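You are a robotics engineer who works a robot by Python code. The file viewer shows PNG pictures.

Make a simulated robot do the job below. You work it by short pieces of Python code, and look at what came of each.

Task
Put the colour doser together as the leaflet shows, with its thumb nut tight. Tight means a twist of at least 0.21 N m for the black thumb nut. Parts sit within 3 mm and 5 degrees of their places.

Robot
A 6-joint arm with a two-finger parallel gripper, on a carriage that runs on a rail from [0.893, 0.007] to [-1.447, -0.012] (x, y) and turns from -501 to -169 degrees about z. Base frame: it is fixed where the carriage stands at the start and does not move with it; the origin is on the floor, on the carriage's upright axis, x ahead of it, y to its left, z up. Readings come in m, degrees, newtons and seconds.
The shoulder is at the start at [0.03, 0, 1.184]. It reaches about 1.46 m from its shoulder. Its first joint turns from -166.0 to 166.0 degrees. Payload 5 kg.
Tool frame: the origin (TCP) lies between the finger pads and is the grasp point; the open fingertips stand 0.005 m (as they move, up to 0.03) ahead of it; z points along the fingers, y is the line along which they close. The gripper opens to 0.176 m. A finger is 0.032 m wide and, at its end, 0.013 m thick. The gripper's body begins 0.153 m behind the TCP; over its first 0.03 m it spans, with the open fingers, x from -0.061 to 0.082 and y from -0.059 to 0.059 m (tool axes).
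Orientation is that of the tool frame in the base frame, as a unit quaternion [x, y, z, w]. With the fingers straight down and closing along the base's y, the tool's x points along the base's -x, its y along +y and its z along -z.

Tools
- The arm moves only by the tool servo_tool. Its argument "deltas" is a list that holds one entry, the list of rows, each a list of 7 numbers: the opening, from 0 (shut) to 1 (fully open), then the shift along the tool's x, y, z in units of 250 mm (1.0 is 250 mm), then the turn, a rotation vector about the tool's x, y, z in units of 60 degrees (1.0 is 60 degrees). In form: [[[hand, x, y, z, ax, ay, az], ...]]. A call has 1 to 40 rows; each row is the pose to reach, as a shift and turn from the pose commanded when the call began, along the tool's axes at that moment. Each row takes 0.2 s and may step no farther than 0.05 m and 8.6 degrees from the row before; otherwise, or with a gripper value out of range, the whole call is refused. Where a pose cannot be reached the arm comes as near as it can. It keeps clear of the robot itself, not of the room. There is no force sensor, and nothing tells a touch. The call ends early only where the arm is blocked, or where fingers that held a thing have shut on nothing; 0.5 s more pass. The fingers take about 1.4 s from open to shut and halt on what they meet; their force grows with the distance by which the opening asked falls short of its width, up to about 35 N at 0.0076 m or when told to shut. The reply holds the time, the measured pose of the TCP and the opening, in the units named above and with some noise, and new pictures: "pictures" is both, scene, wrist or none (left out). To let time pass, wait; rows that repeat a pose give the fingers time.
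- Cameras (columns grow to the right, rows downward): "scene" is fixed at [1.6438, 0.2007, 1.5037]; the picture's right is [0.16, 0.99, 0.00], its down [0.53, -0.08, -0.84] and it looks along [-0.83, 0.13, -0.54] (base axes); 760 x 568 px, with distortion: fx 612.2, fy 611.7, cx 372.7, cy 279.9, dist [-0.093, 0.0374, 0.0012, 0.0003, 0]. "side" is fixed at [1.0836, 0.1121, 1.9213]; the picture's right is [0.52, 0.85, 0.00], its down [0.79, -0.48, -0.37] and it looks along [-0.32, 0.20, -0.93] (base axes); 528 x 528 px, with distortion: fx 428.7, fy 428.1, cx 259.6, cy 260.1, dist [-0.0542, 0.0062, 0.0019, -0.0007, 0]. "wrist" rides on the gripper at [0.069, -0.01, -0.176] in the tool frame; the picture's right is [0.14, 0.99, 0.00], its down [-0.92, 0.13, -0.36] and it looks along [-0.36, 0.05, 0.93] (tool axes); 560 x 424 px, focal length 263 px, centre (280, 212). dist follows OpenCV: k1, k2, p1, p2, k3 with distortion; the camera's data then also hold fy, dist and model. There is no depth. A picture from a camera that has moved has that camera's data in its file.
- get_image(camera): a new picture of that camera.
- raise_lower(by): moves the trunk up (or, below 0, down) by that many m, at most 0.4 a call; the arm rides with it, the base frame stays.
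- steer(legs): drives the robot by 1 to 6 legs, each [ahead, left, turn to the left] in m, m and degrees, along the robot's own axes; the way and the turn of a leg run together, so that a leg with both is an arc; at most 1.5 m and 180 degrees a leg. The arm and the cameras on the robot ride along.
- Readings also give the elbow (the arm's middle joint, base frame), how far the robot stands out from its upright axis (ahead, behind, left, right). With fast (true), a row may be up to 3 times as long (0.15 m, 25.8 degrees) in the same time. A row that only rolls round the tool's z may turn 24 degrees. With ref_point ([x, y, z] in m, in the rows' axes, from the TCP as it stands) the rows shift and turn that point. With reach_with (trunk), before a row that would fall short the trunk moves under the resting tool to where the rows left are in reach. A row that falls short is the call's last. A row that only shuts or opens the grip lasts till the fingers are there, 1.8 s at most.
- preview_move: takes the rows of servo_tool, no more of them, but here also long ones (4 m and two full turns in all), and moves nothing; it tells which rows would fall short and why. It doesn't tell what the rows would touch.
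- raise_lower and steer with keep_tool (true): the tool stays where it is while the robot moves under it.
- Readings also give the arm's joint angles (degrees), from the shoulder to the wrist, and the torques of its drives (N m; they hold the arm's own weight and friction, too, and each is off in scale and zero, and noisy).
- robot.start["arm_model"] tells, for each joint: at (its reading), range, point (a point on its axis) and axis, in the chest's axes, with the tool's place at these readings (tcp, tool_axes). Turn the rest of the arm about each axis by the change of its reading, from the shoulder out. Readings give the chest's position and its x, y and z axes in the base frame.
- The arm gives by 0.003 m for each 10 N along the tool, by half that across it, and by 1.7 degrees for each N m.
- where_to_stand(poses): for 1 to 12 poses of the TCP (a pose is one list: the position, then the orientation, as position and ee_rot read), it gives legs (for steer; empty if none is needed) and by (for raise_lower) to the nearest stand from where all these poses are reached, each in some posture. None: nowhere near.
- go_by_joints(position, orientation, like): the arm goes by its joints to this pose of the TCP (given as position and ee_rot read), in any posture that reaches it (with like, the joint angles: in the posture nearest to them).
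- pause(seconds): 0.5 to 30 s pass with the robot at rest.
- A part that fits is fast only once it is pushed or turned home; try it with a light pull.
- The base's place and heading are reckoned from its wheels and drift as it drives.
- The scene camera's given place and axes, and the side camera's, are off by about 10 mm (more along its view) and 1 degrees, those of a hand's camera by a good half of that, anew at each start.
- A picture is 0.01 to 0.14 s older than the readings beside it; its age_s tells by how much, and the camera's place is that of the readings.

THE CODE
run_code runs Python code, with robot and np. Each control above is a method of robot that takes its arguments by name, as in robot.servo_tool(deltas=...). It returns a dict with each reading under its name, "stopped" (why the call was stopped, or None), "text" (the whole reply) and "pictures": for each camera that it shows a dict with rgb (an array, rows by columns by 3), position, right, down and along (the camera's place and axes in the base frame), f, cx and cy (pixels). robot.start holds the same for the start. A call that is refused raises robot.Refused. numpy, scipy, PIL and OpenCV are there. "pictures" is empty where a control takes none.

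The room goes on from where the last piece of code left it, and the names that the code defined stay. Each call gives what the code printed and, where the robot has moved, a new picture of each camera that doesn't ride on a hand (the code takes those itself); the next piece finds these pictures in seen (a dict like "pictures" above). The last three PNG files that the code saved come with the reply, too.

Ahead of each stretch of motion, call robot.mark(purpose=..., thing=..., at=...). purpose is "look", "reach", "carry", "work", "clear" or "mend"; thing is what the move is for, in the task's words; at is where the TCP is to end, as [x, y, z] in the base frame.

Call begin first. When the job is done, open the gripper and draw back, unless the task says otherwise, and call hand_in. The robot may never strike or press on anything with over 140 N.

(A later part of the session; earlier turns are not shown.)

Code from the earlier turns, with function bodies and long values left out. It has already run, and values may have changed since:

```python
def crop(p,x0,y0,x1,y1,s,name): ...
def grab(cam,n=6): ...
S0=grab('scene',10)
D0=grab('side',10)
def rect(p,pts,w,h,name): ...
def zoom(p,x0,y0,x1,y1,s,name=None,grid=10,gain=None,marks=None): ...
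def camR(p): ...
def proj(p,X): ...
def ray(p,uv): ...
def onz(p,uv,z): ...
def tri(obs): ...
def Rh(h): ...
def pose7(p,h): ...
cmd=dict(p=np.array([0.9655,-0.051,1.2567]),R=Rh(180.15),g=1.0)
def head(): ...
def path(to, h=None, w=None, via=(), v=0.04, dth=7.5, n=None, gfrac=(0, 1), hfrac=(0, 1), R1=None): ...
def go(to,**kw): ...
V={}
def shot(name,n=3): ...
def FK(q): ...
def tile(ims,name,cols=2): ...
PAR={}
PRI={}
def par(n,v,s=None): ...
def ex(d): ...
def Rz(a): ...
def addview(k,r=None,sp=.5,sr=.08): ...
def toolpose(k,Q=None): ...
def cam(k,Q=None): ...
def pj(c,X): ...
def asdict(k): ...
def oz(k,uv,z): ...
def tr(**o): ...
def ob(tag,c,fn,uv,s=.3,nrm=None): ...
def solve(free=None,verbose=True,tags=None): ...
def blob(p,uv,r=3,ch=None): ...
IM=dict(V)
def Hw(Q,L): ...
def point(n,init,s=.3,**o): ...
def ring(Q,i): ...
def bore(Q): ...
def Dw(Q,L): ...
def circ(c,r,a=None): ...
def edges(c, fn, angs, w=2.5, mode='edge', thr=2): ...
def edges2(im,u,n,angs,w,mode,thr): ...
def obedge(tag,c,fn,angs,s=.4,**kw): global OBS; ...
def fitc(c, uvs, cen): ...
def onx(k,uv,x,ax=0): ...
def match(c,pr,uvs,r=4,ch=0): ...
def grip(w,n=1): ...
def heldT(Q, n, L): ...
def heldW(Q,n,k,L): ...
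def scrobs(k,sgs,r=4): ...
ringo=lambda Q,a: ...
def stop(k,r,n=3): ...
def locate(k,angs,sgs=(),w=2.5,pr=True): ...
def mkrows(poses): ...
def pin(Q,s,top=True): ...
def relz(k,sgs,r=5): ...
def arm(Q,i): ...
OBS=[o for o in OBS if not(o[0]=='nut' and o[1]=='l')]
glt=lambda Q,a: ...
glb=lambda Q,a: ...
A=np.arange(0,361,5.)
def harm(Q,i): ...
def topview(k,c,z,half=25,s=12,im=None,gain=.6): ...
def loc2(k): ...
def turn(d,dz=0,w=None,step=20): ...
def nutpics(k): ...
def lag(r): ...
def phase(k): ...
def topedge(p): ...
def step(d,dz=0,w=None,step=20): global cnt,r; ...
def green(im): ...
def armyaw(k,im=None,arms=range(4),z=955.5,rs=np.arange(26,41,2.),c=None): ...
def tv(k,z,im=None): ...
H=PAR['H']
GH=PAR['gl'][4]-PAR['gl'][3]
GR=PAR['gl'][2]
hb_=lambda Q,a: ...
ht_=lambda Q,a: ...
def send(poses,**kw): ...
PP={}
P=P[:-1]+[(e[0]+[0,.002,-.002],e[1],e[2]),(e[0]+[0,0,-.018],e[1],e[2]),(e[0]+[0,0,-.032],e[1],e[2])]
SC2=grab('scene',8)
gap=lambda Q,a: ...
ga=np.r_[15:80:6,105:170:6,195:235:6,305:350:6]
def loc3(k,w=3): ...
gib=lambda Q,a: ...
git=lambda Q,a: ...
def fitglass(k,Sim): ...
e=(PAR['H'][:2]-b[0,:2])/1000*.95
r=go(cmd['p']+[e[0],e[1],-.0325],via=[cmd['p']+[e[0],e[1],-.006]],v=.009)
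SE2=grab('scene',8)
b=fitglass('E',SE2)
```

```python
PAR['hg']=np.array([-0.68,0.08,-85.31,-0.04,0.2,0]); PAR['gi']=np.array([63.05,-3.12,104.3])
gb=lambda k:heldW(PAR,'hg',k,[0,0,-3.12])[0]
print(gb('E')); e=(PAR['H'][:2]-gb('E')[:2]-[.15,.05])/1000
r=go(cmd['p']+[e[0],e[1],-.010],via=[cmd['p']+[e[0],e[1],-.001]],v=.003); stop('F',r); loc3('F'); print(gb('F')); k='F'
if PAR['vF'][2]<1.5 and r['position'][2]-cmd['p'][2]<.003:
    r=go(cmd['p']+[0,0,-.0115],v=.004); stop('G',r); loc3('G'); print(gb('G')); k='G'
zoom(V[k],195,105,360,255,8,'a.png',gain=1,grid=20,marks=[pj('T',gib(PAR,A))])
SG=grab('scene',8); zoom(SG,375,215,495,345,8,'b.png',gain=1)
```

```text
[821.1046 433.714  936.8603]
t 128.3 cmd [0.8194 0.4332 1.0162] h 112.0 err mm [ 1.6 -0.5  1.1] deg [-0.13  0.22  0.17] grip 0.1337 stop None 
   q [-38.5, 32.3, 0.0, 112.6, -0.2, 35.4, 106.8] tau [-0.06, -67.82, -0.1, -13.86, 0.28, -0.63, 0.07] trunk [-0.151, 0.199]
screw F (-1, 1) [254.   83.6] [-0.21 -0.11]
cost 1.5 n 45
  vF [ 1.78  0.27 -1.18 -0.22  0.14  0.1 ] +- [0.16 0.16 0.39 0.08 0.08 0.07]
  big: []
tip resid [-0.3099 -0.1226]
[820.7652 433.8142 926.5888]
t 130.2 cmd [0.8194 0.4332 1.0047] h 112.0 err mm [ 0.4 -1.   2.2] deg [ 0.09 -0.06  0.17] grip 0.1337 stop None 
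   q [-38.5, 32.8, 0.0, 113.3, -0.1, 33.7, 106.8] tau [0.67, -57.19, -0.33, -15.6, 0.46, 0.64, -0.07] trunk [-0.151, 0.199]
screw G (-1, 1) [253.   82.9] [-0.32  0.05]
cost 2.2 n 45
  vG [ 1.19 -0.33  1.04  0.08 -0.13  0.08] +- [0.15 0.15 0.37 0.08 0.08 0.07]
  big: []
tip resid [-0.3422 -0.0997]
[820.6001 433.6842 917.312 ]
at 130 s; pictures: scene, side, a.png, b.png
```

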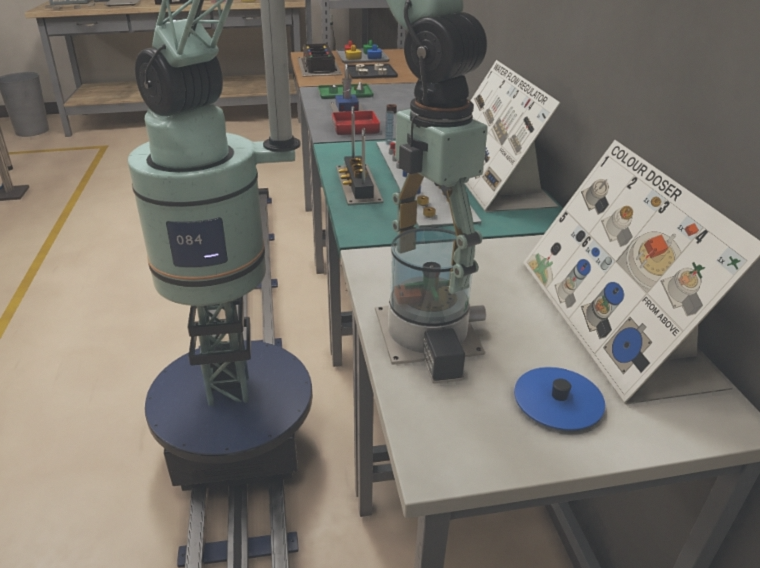

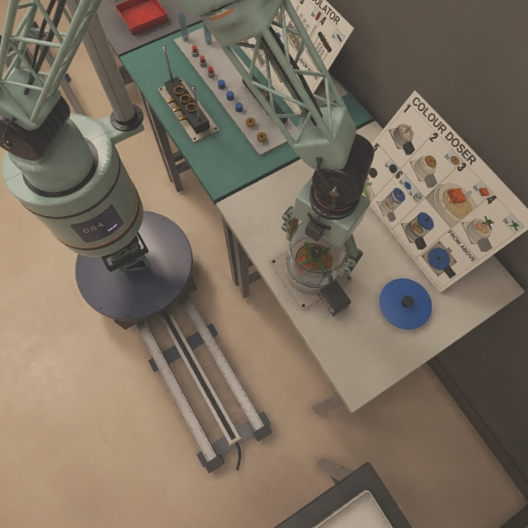

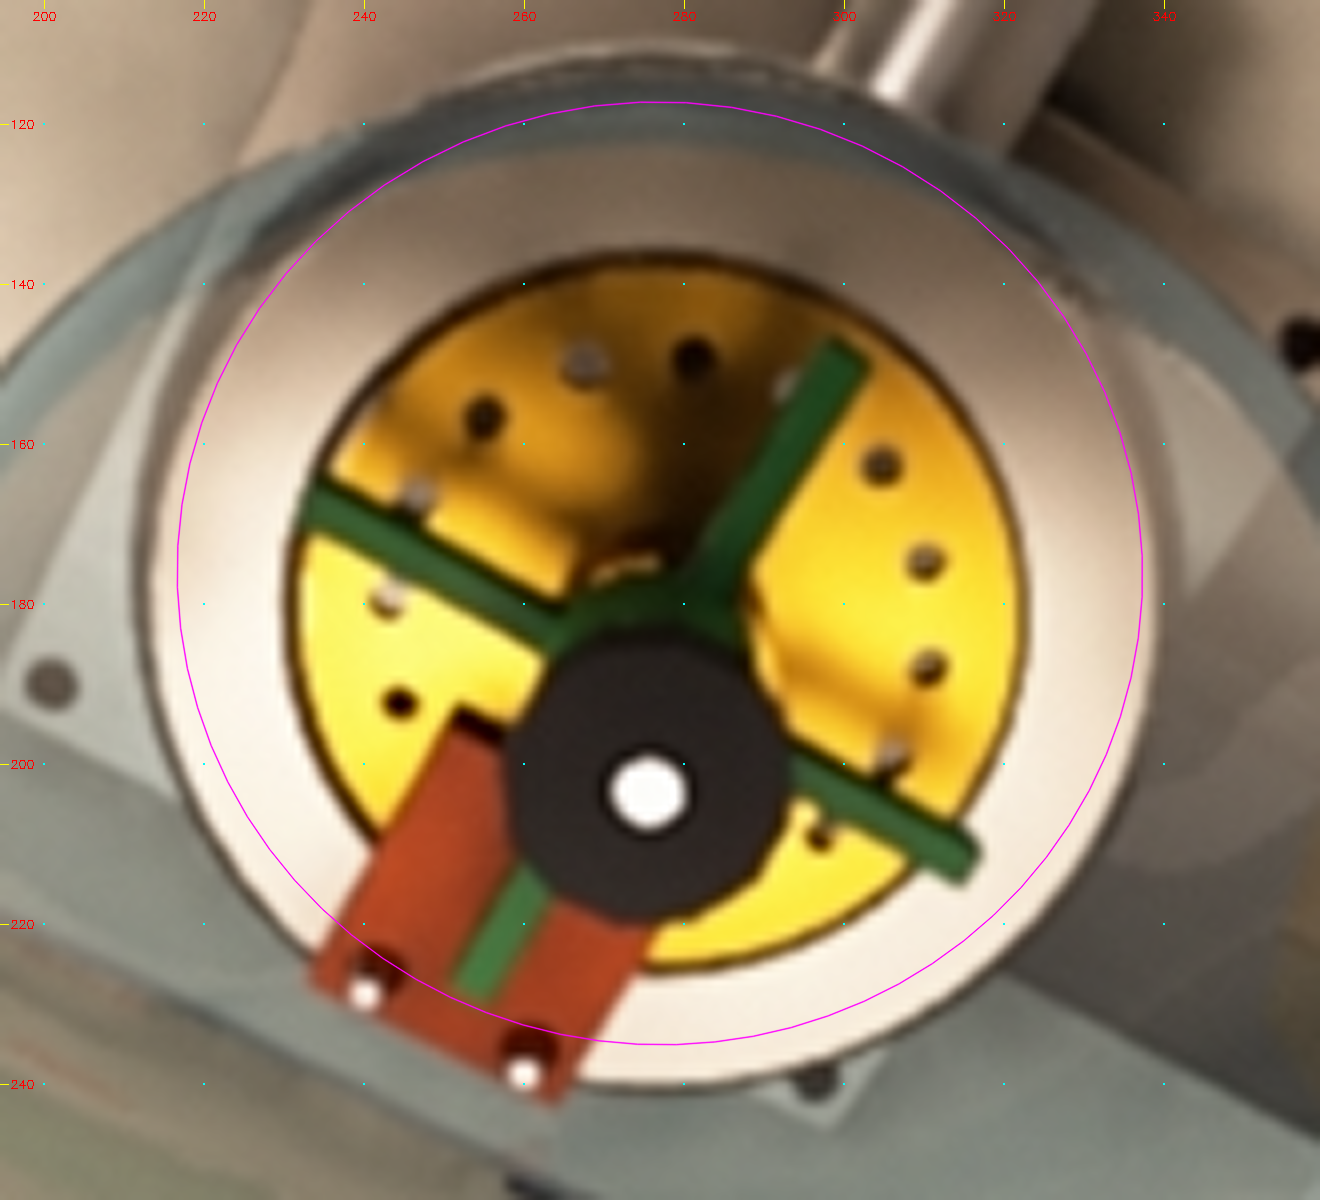

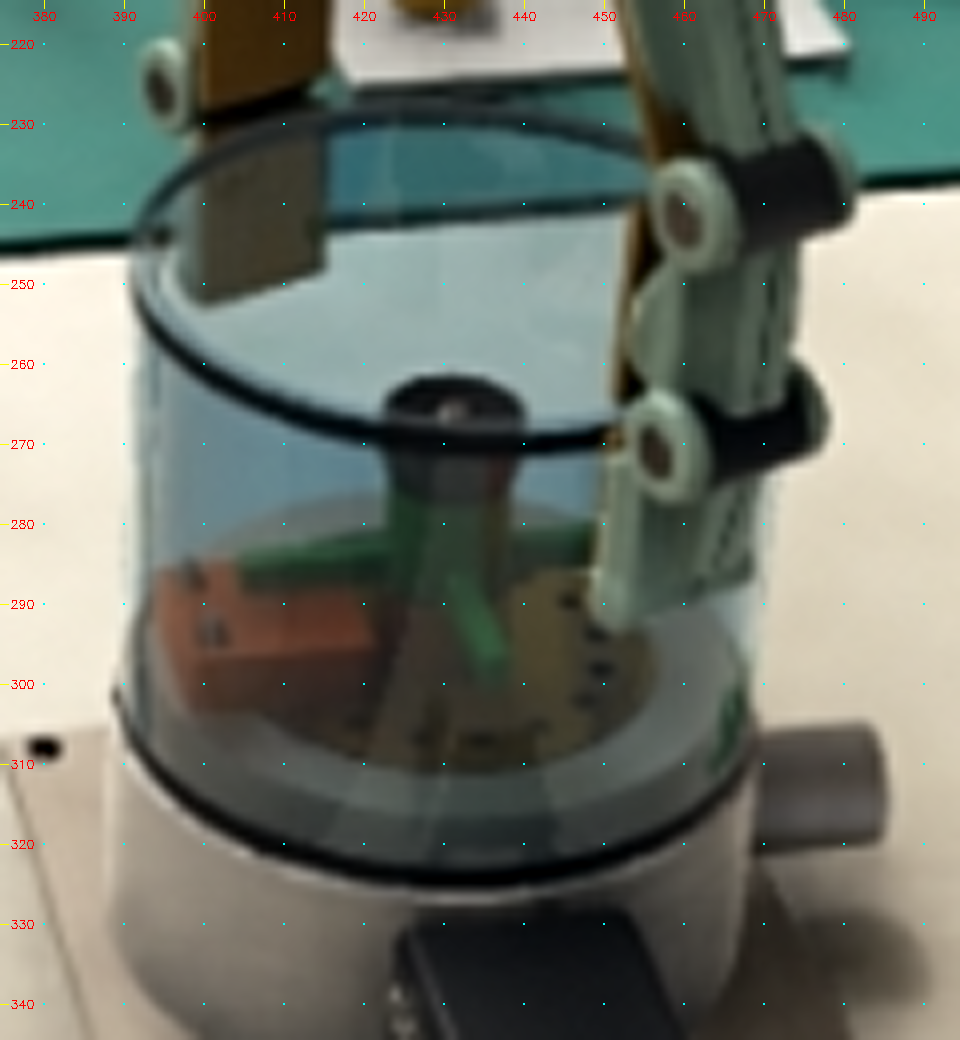

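```python
par('lid',[1024,591,69,870]); lidc=lambda Q,a:circ([Q['lid'][0],Q['lid'][1],Q['lid'][3]],Q['lid'][2],a)
par('kn',[13,891]); knc=lambda Q,a:circ([Q['lid'][0],Q['lid'][1],Q['kn'][1]],Q['kn'][0],a)
for it,w in enumerate((4,2,1.2)):
    obedge('lid','i',lidc,np.r_[110:250:6],w=w); obedge('lid','S',lidc,np.r_[70:230:6],w=w); obedge('lid','D',lidc,np.r_[20:180:6],w=w); obedge('lid','k',lidc,np.r_[-30:60:6],w=w); obedge('lid','b',lidc,np.r_[-60:10:6],w=w)
    obedge('kn','i',knc,np.r_[70:220:10],w=w); obedge('kn','S',knc,np.r_[70:230:10],w=w); obedge('kn','D',knc,np.r_[20:180:10],w=w); obedge('kn','k',knc,np.r_[-20:130:10],w=w);obedge('kn','b',knc,np.r_[-50:100:10],w=w)
    solve(free=['lid','kn'],tags=lambda o:o[0] in('lid','kn'),verbose=it==2)
L=PAR['lid']
mk=lambda c:[pj(c,lidc(PAR,A)),pj(c,knc(PAR,A)),pj(c,circ([L[0],L[1],L[3]],PAR['kn'][0]))]
zoom(S0,505,355,620,445,10,'a.png',gain=.7,marks=mk('S')); zoom(V['i'],10,0,200,160,6,'b.png',gain=.7,marks=mk('i'))
```

```text
cost 29.7 n 182
  lid [1024.17  591.25   67.97  867.03] +- [0.07 0.09 0.18 0.26]
  kn [ 13.41 890.8 ] +- [0.18 0.27]
  big: []
at 130 s; pictures: a.png, b.png
```

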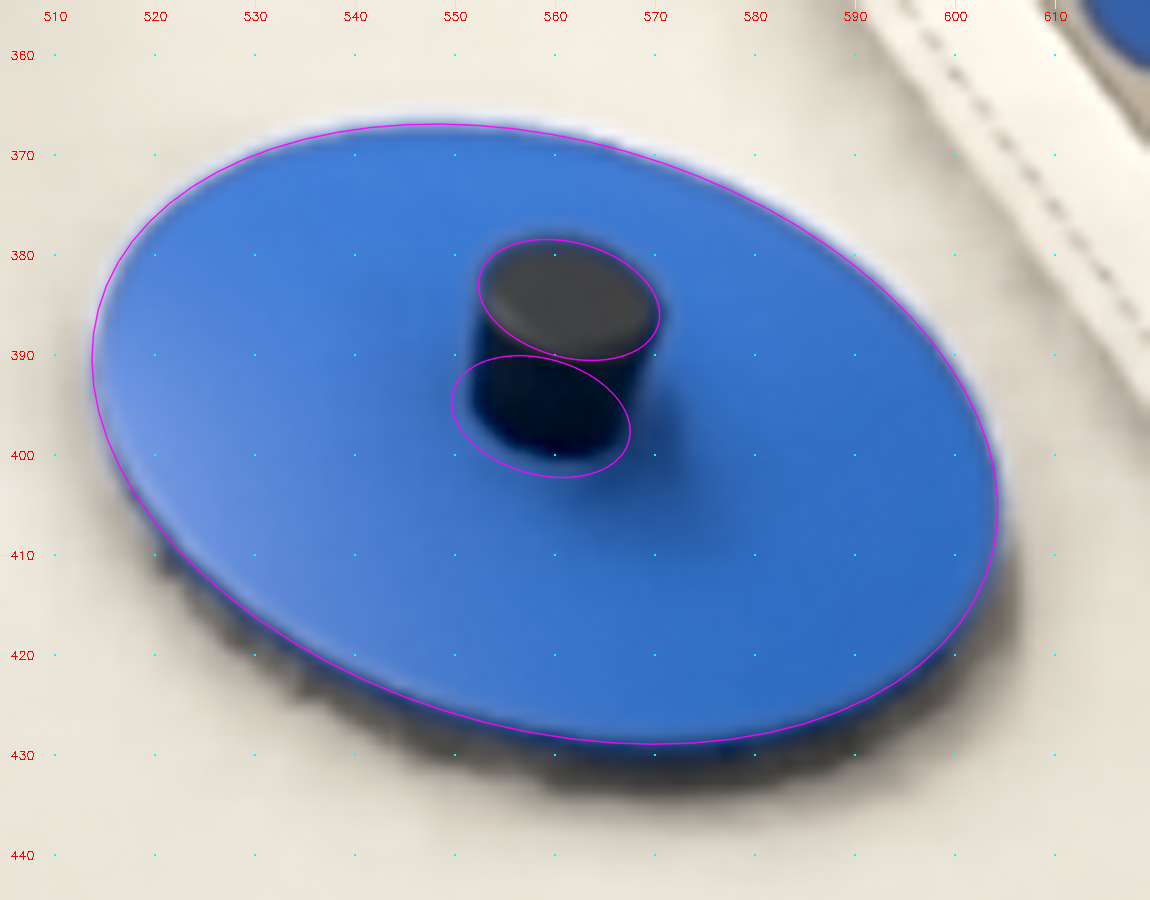

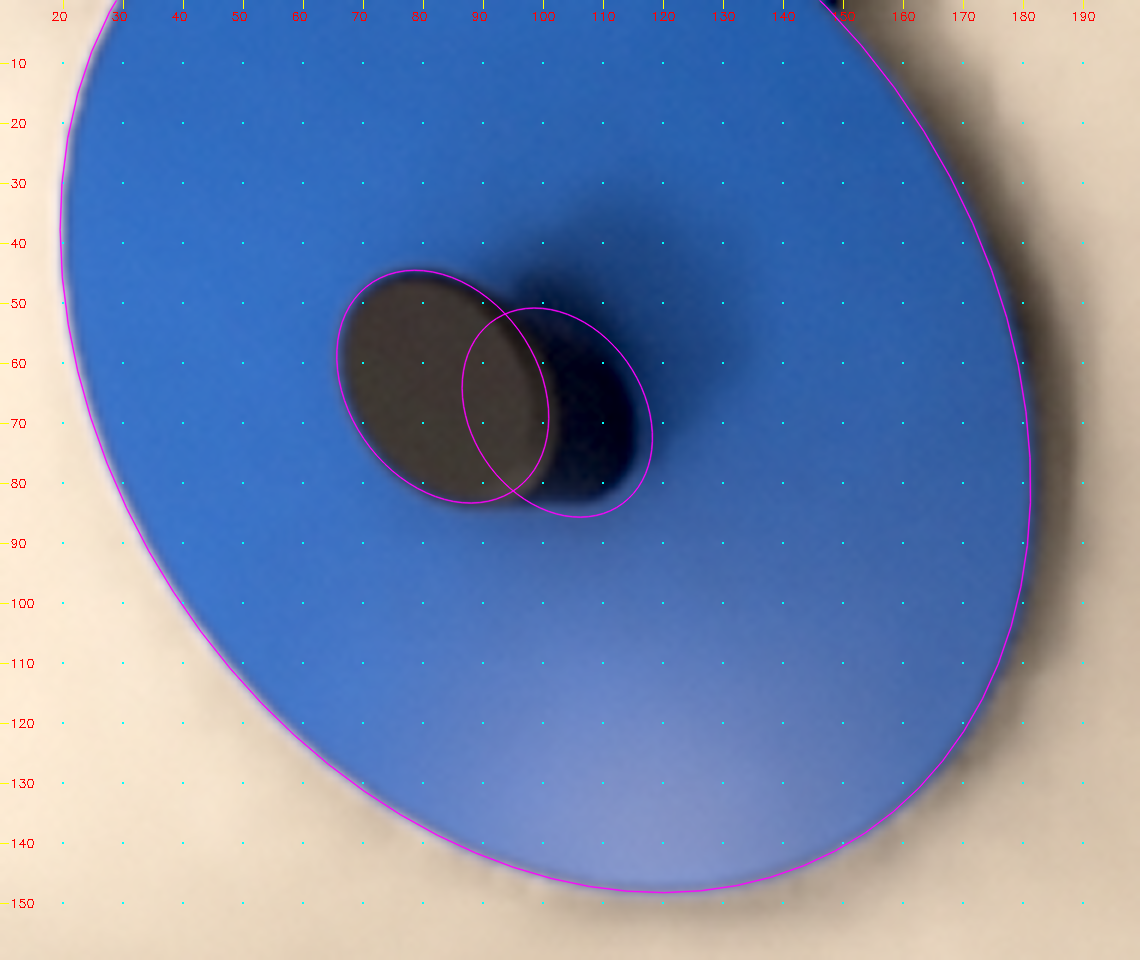

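```python
robot.mark(purpose="clear",thing="clear hopper tube",at=[.82,.434,1.07])
r=grip(.162)
cmd['p']=cmd['p']+[.0007,0,0]
c0=cmd['p']
P=path([L[0]/1000,L[1]/1000-.0003,.945],w=.048,via=[[c0[0],c0[1],1.115],[c0[0]+.01,c0[1]+.01,1.09],[.98,.557,1.11],[L[0]/1000+.005,L[1]/1000+.003,1.11]],gfrac=(.28,.75),v=.038)
print([(int(np.linalg.norm(p[0][:2]*1000-H[:2])),int(p[0][2]*1000),int(p[2]*176)) for p in P])
def fz(w): return np.interp(w,[20,51.6,80,110,134,176],[32.3,31.6,28.9,24.8,19,5])
ok=all(p[0][2]*1000-fz(p[2]*176)>1035 for p in P if 8<np.linalg.norm(p[0][:2]*1000-H[:2])<68+p[2]*88+50)
pv=robot.preview_move(deltas=[mkrows(P)]); print(ok,pv['text'])
if ok and 'every row is in reach' in pv['text']:
    robot.mark(purpose="reach",thing="blue lid",at=[L[0]/1000,L[1]/1000,0.905])
    r=send(P); stop('I',r)
    zoom(V['I'],180,95,380,275,6,'a.png',gain=.8,marks=mk('I'))
    SI=grab('scene',10); DI=grab('side',6); zoom(SI,375,215,495,345,8,'b.png',gain=1)
```

```text
t 131.6 cmd [0.8194 0.4332 1.0047] h 112.0 err mm [0.3 1.  0.5] deg [ 0.09 -0.06  0.17] grip 0.1624 stop None 
   q [-38.5, 32.9, 0.0, 113.4, 0.0, 33.5, 106.6] tau [1.98, -63.91, -0.78, -13.89, 0.22, 0.05, 0.0] trunk [-0.151, 0.199]
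[(0, 1022, 162), (1, 1046, 162), (13, 1072, 162), (40, 1088, 160), (74, 1094, 143), (111, 1096, 125), (148, 1093, 108), (185, 1086, 91), (218, 1070, 73), (241, 1044, 56), (252, 1014, 48), (256, 986, 48), (257, 963, 48), (257, 945, 48)]
True every row is in reach
t 134.9 cmd [1.0242 0.5909 0.945 ] h 112.0 err mm [0.9 0.8 0. ] deg [-0.19  0.13  0.02] grip 0.0486 stop None 
   q [-38.2, 53.8, 0.0, 74.0, -0.3, 52.4, 106.5] tau [1.29, -88.7, -1.13, -16.97, -0.01, -0.19, -0.19] trunk [-0.151, 0.199]
at 135 s; pictures: scene, side, a.png, b.png
```

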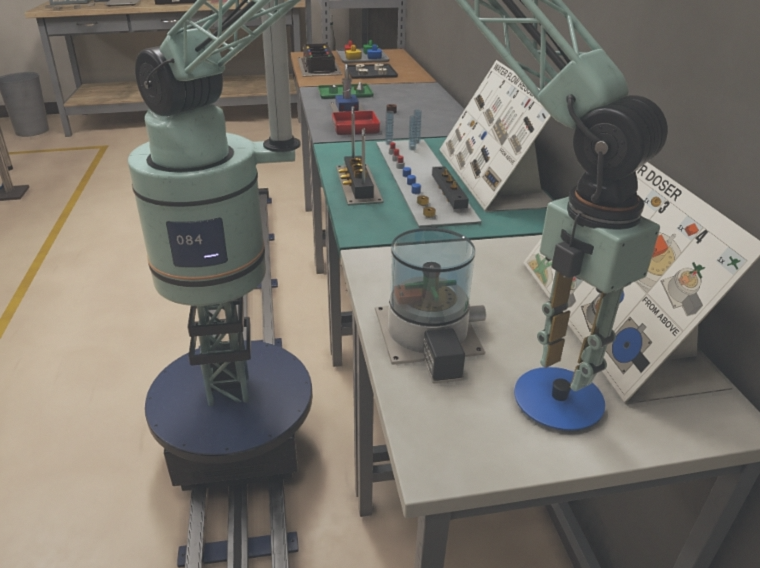

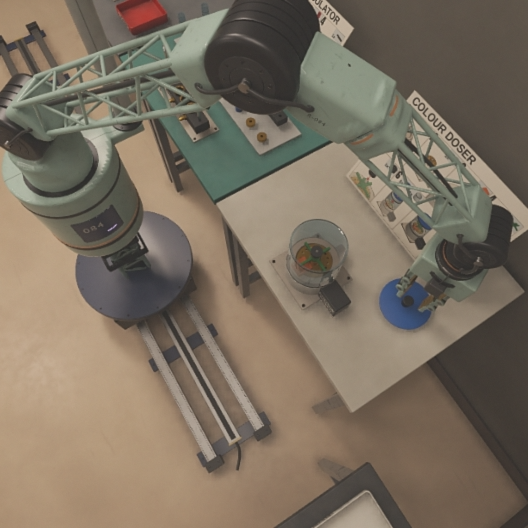

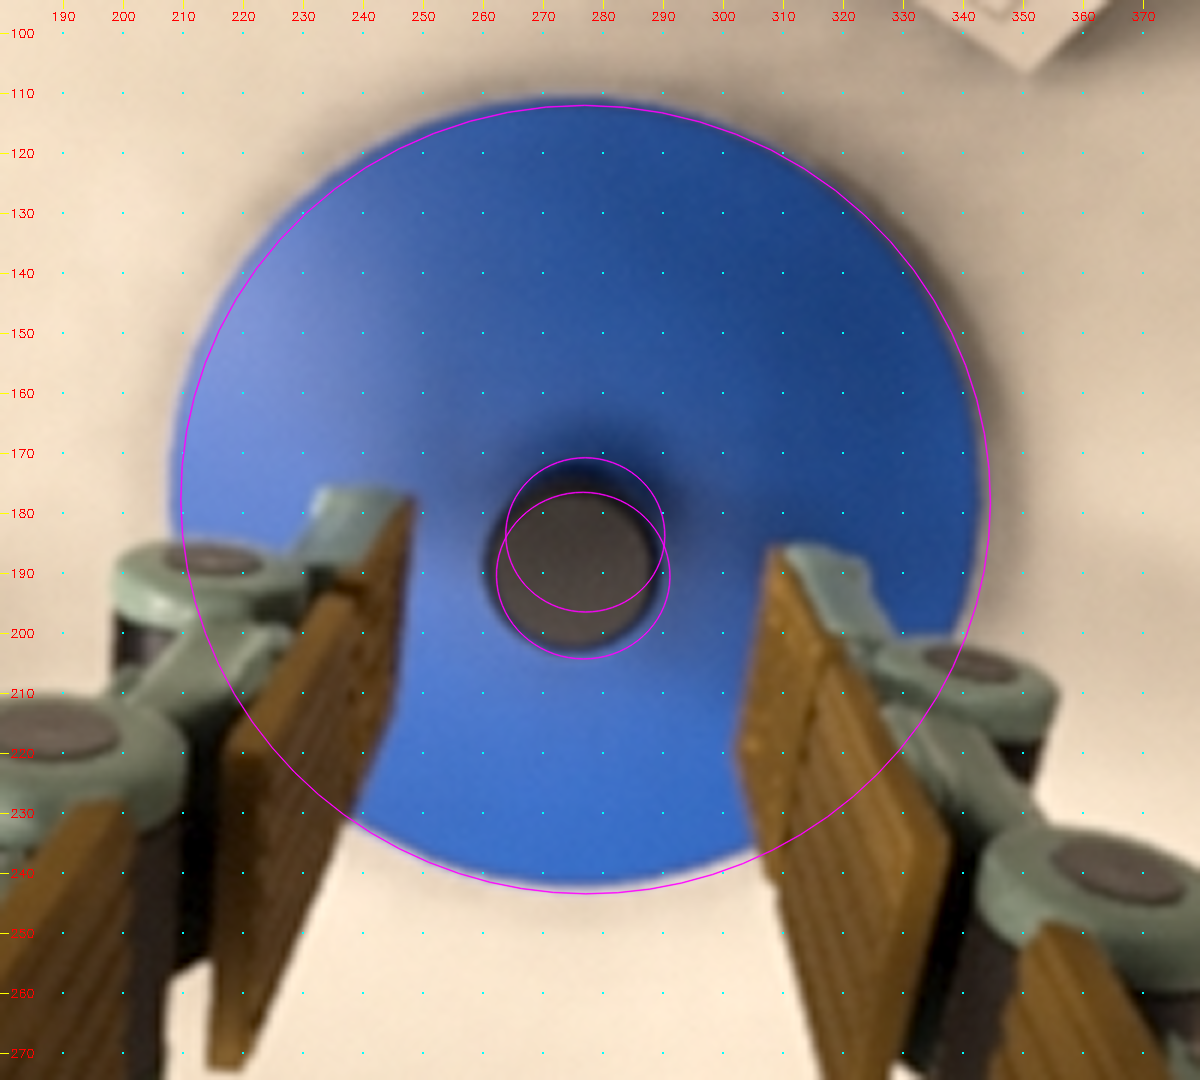

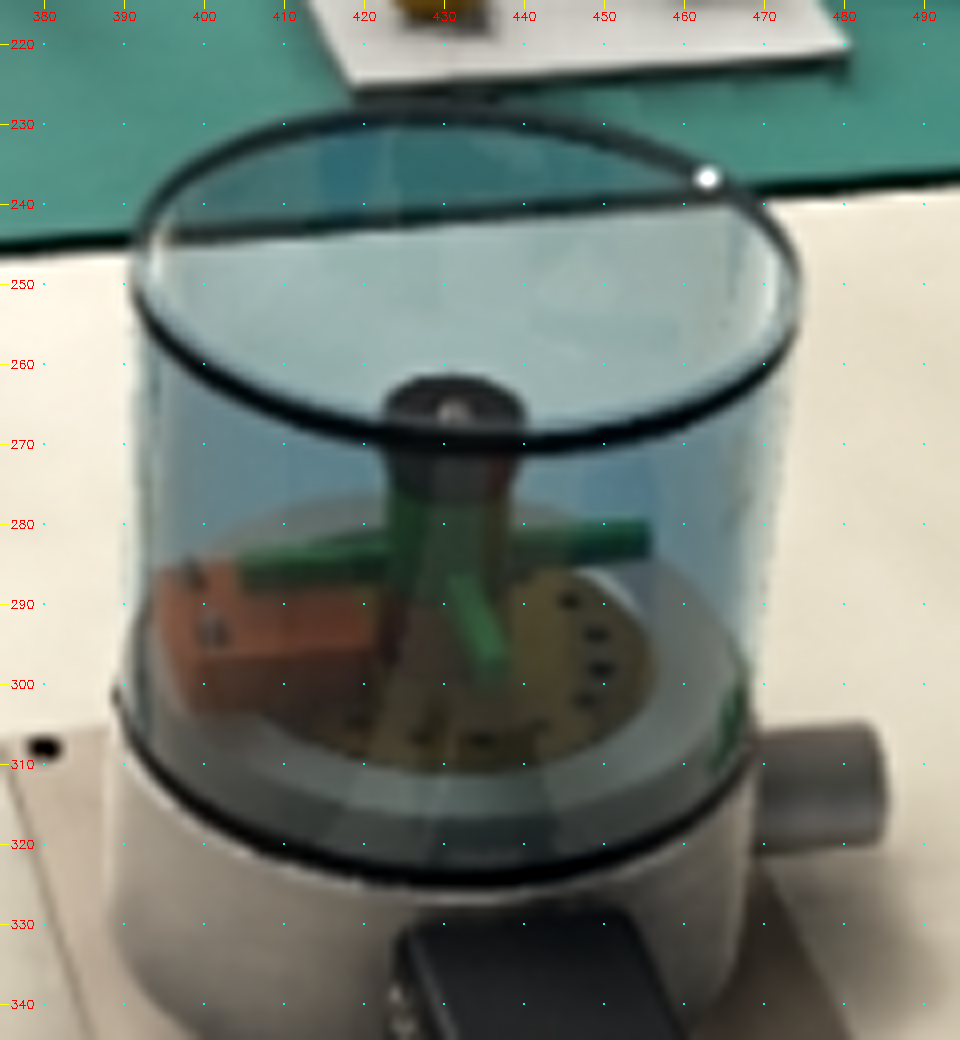

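```python
PRI['vI'][1][:3]=[3,3,.7]
la=112+np.r_[-85:86:6,160:201:6]
for w in (3,1.5): obedge('lid','I',lidc,la,w=w); solve(free=['vI'],tags=lambda o:o[1]=='I',verbose=w<2)
d=PAR['vI'][:2]/1000
r=go([cmd['p'][0]-.8*d[0],cmd['p'][1]-.8*d[1],.9055],w=.040,v=.018)
r=grip(.015); stop('J',r)
if .022<r['grip_width']<.030:
    c0=cmd['p']
    P=path([H[0]/1000-.0002,H[1]/1000-.0003,1.083],via=[[c0[0],c0[1],1.05],[.99,.565,1.11],[.85,.457,1.11]],v=.032)
    print([(int(np.linalg.norm(p[0][:2]*1000-H[:2])),int(p[0][2]*1000-47)) for p in P])
    ok=all(p[0][2]*1000-47>1033 for p in P if np.linalg.norm(p[0][:2]*1000-H[:2])<150)
    pv=robot.preview_move(deltas=[mkrows(P)]); print(ok,pv['text'])
    if ok and 'every row is in reach' in pv['text']:
        robot.mark(purpose="carry",thing="blue lid onto the tube",at=[H[0]/1000,H[1]/1000,1.065])
        r=send(P); stop('K',r); SK2=grab('scene',10); DK2=grab('side',8)
        zoom(V['K'],170,70,390,280,5,'a.png',gain=.8,grid=20)
        zoom(SK2,375,185,495,335,7,'b.png',gain=.9)
```

```text
cost 2.3 n 42
  vI [ 2.04 -0.2   0.   -0.24  0.04  0.06] +- [0.16 0.15 0.29 0.08 0.08 0.08]
  big: []
t 136.2 cmd [1.0225 0.5911 0.9055] h 112.0 err mm [-0.5  1.2  1. ] deg [-0.13  0.22  0.02] grip 0.0392 stop None 
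   q [-38.3, 55.9, 0.0, 74.8, 0.0, 49.6, 106.4] tau [0.86, -90.42, 0.12, -16.81, 0.06, 0.05, 0.0] trunk [-0.151, 0.199]
t 136.8 cmd [1.0225 0.5911 0.9055] h 112.0 err mm [-0.6  1.1  1.1] deg [-0.1   0.06  0.02] grip 0.0272 stop None 
   q [-38.3, 55.9, 0.0, 74.8, 0.0, 49.6, 106.4] tau [-1.56, -90.51, -0.04, -18.07, 0.35, -0.25, 0.01] trunk [-0.151, 0.199]
[(256, 873), (255, 893), (252, 916), (247, 942), (237, 969), (221, 995), (198, 1017), (170, 1033), (141, 1043), (110, 1048), (82, 1050), (55, 1050), (32, 1047), (13, 1042), (0, 1036)]
True every row is in reach
t 140.4 cmd [0.82   0.4336 1.083 ] h 112.0 err mm [0.9 1.8 1.1] deg [-0.1   0.06  0.02] grip 0.0272 stop None 
   q [-38.5, 28.0, 0.0, 110.1, 0.0, 42.1, 106.6] tau [-1.58, -62.45, 0.59, -15.31, 0.39, 0.05, -0.23] trunk [-0.151, 0.199]
at 140 s; pictures: scene, side, a.png, b.png
```

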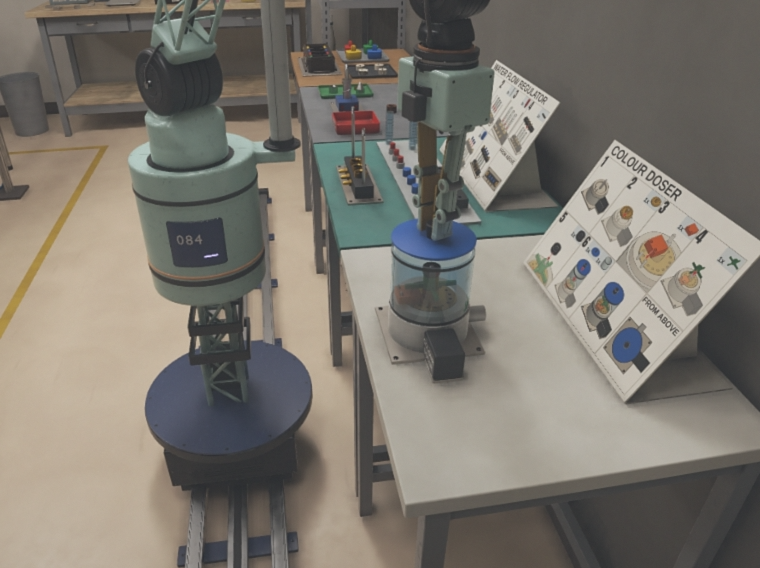

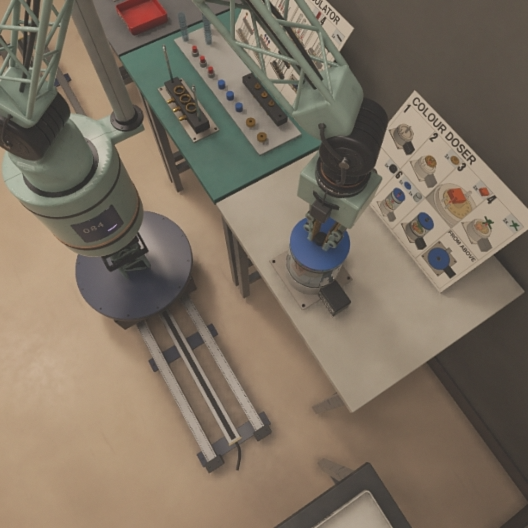

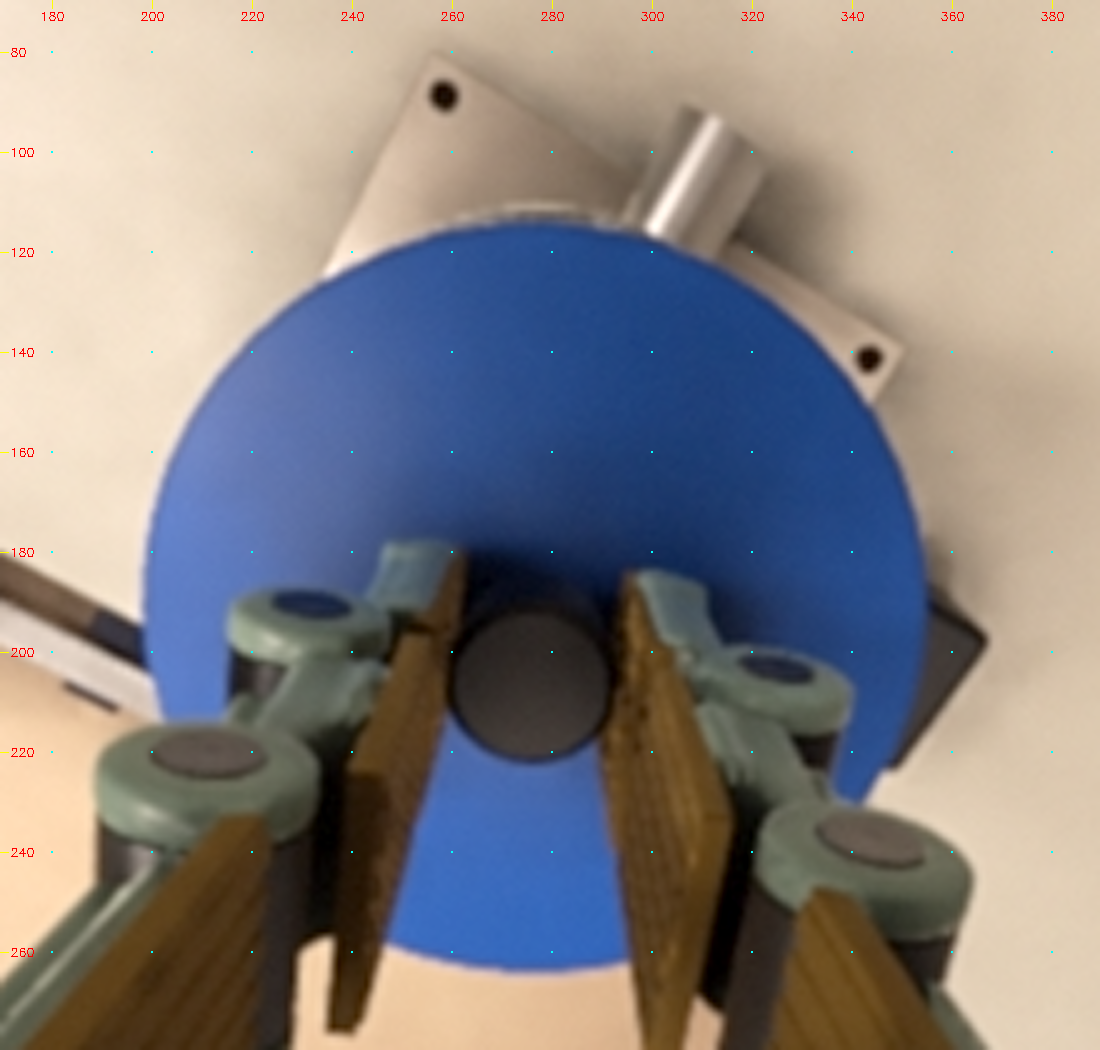

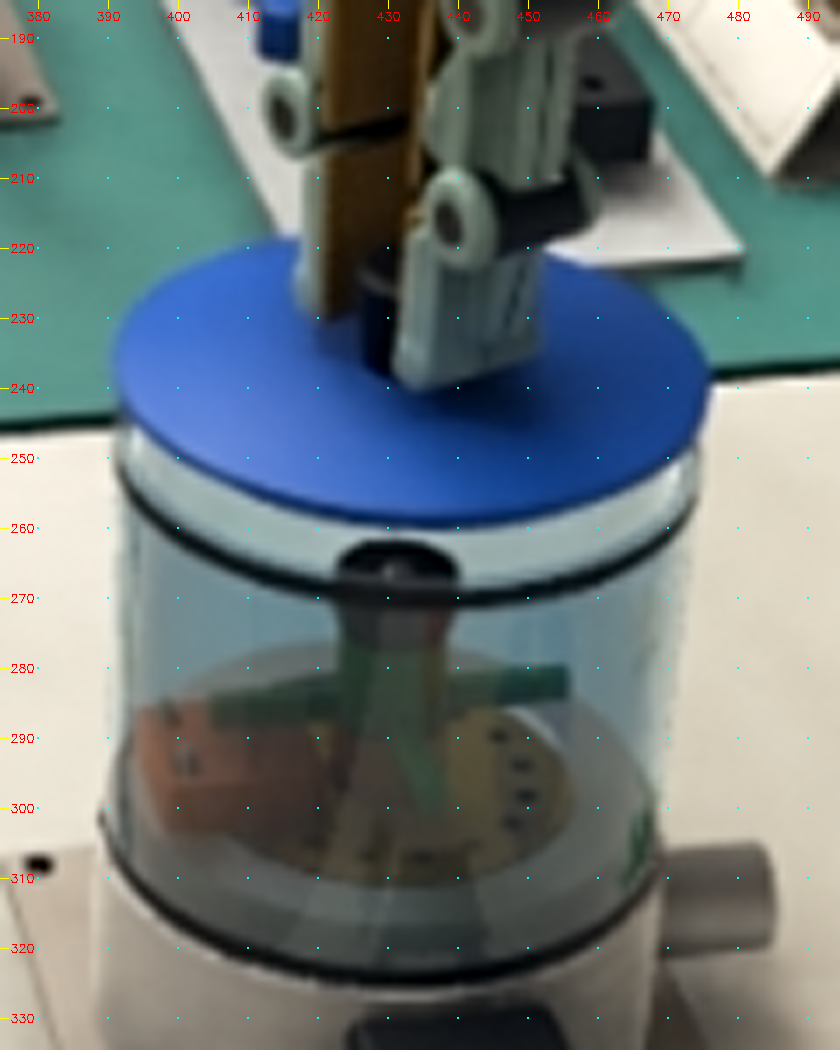

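```python
par('hl',[0,0,867-905.5,0,0,0],[3,3,1,1.5,1.5,.01]); par('lr',[68],.3)
lT=lambda Q,a:heldT(Q,'hl',circ([0,0,0],Q['lr'][0],a))
def fitlid(k,Sim):
    global OBS
    OBS=[o for o in OBS if o[0] not in('lT','lS','lK')]
    IM['T']=V[k]; IM['S']=Sim; PRI['v'+k][1][:3]=[2,2,3]
    scrobs(k,[(-1,1),(1,1)],4)
    for it in range(3):
        obedge('lT','T',lT,np.r_[95:266:6,-14:15:4],w=2.5 if it==0 else 1.3)
        obedge('lS','S',lambda Q,a:heldW(Q,'hl',k,circ([0,0,0],Q['lr'][0],a)),np.r_[75:135:6,195:255:6],w=2,s=.5)
        solve(free=['hl','lr','v'+k],tags=lambda o:o[0] in('lT','lS') or o[1]==k,verbose=it==2)
    IM['S']=S0
    b=heldW(PAR,'hl',k,[0,0,0])[0]; print('lid centre',b); return b
b=fitlid('K',SK2)
# seated tube from the fixed cameras
par('g2',[820.4,433.8,1021.7],[1,1,1]); g2=lambda Q,a:circ(Q['g2'],GR,a)
IM['S']=SI; IM['D']=DI
for it in range(2):
    obedge('g2','S',g2,np.r_[-85:55:7,110:235:7],w=1.5,mode='dark',thr=1,s=.5); obedge('g2','D',g2,np.r_[0:360:10],w=1.2,mode='dark',thr=1,s=.5); solve(free=['g2'],tags=lambda o:o[0]=='g2',verbose=it==1)
IM['S']=S0; IM['D']=D0
print('tube top when placed',heldW(PAR,'hg','G',[0,0,104.3]))
```

```text
screw K (-1, 1) [259.2  88.7] [-0.86 -0.01]
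screw K (1, 1) [344.2 141.3] [-0.86  0.02]
cost 11.8 n 71
  vK [ 1.13  0.6  -0.97 -0.14  0.11  0.08] +- [0.39 0.34 0.72 0.07 0.08 0.07]
  hl [  0.87   0.2  -38.67   0.42   0.46   0.  ] +- [0.23 0.1  0.62 0.3  0.34 0.01]
  lr [68.13] +- [0.2]
  big: []
lid centre [ 821.555   433.4215 1043.3646]
cost 18.7 n 74
  g2 [ 820.67  433.96 1023.42] +- [0.34 0.24 0.28]
  big: []
tube top when placed [[ 820.5602  433.2157 1024.731 ]]
at 140 s; pictures: none, as the robot has not moved
```

```python
e=np.array([-.0011,.0002])
r=go(cmd['p']+[e[0],e[1],-.0185],via=[cmd['p']+[e[0],e[1],-.002]],v=.0035); stop('L',r); SL=grab('scene',10)
b=fitlid('L',SL)
zoom(V['L'],170,70,390,280,5,'a.png',gain=.8,grid=20)
zoom(SL,375,195,495,335,8,'b.png',gain=.9)
```

```text
t 142.1 cmd [0.8189 0.4338 1.0645] h 112.0 err mm [-0.7  0.6  4.6] deg [-0.03  0.16  0.02] grip 0.0272 stop None 
   q [-38.6, 28.8, 0.0, 110.9, 0.0, 40.5, 106.7] tau [0.95, -58.49, -1.14, -14.31, 0.18, -0.24, -0.02] trunk [-0.151, 0.199]
screw L (-1, 1) [258.6  88.4] [0.07 0.27]
screw L (1, 1) [347.6 143.4] [-0.78 -0.18]
cost 19.2 n 70
  hl [  0.98   0.62 -39.51  -1.69   0.09  -0.  ] +- [0.24 0.1  0.65 0.31 0.36 0.01]
  lr [68.37] +- [0.2]
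  vL [ 0.7   0.39 -0.7  -0.1   0.13  0.05] +- [0.42 0.34 0.75 0.08 0.08 0.08]
  big: [('scr', 'L', 0.49)]
lid centre [ 820.4427  433.4999 1024.2929]
at 142 s; pictures: scene, side, a.png, b.png
```

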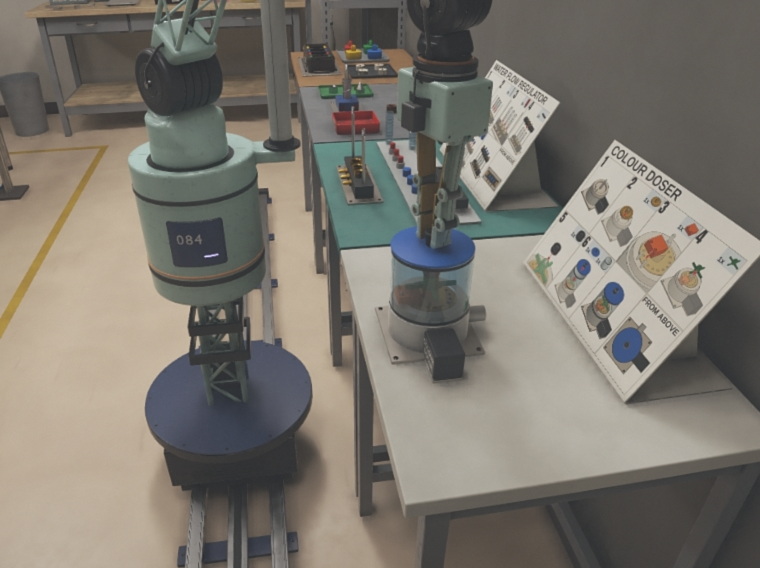

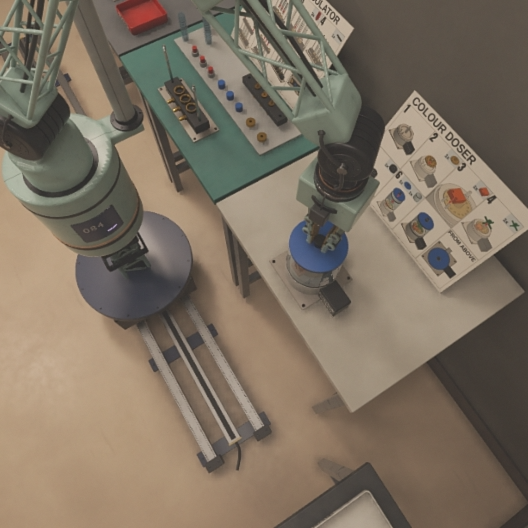

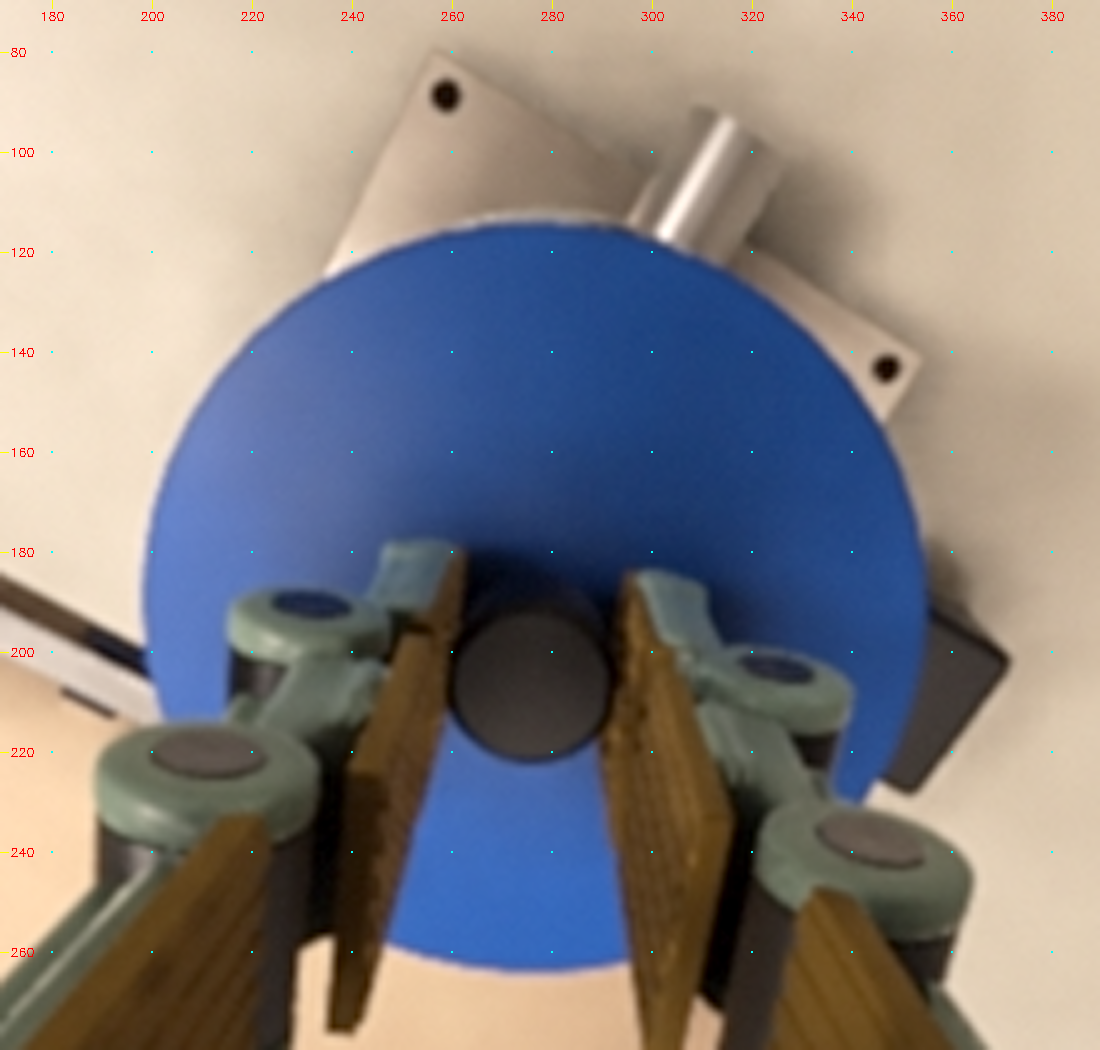

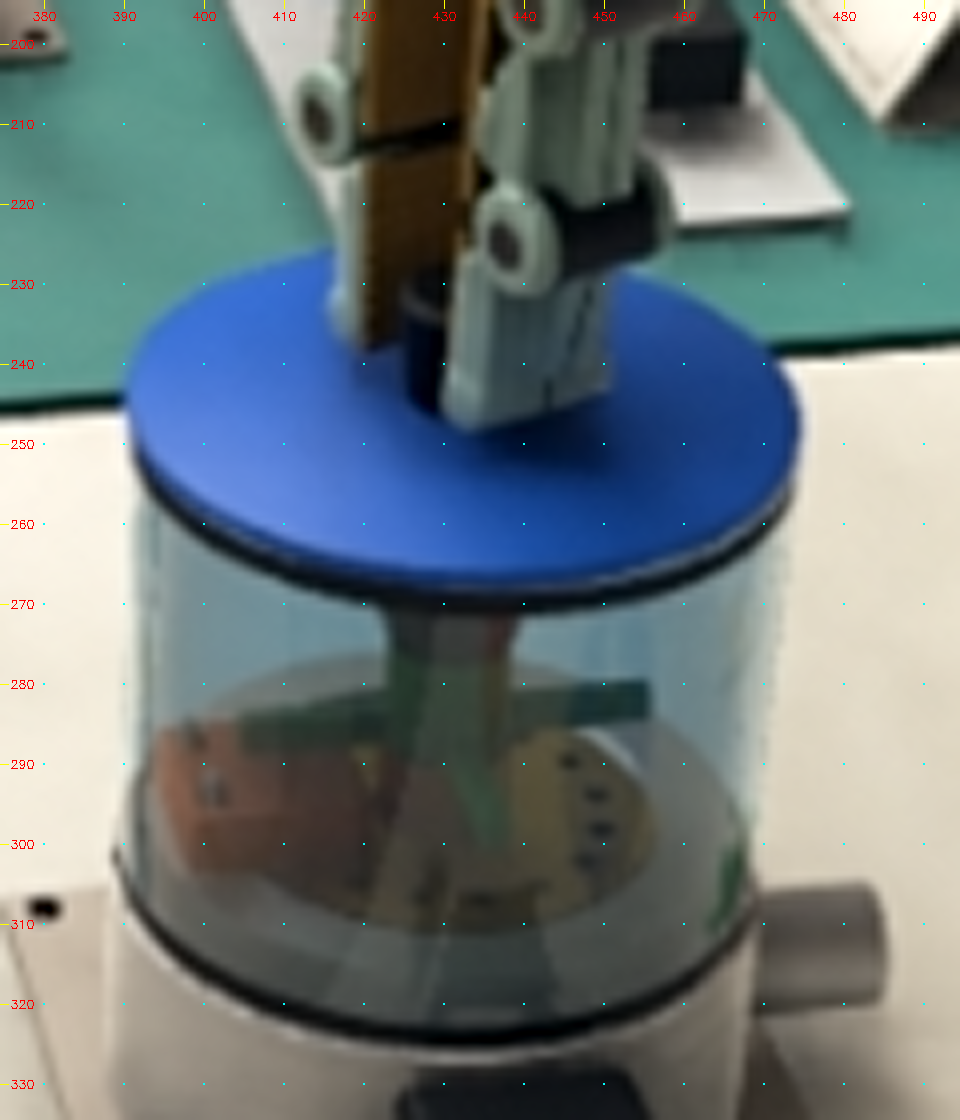

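```python
robot.mark(purpose="clear",thing="blue lid",at=[.84,.33,1.17])
r=grip(.056)
c0=cmd['p']
P=path([.84,.33,1.17],w=.09,via=[[c0[0],c0[1],1.135],[.83,.41,1.155]],gfrac=(.4,1),v=.03)
pv=robot.preview_move(deltas=[mkrows(P)]); print(pv['text'],[np.round(p[0]*1000).tolist() for p in P])
if 'every row is in reach' in pv['text']:
    r=send(P); stop('M',r); SM=grab('scene',10); DM=grab('side',8)
    zoom(V['M'],0,0,560,424,2,'a.png',grid=50)
    zoom(SM,375,205,495,345,8,'b.png',gain=.9)
    zoom(DM,265,205,365,320,9,'c.png',gain=.9)
```

```text
t 142.8 cmd [0.8189 0.4338 1.0645] h 112.0 err mm [-0.7  1.4  1.2] deg [-0.1   0.06  0.02] grip 0.0561 stop None 
   q [-38.6, 29.0, 0.0, 111.0, 0.0, 40.2, 106.7] tau [0.79, -62.78, -0.41, -14.99, 0.21, -0.22, 0.04] trunk [-0.151, 0.199]
every row is in reach [[819.0, 433.0, 1081.0], [820.0, 430.0, 1105.0], [824.0, 418.0, 1131.0], [829.0, 396.0, 1150.0], [834.0, 370.0, 1161.0], [838.0, 346.0, 1167.0], [840.0, 330.0, 1170.0]]
t 144.7 cmd [0.84 0.33 1.17] h 112.0 err mm [-0.5  1.2  1.2] deg [ 0.41 -0.    0.27] grip 0.0896 stop None 
   q [-30.0, 19.9, 0.0, 111.2, 0.5, 48.7, 97.7] tau [-0.11, -53.83, -1.42, -17.36, 0.65, -0.36, -0.24] trunk [-0.151, 0.199]
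at 145 s; pictures: scene, side, a.png, b.png, c.png
```

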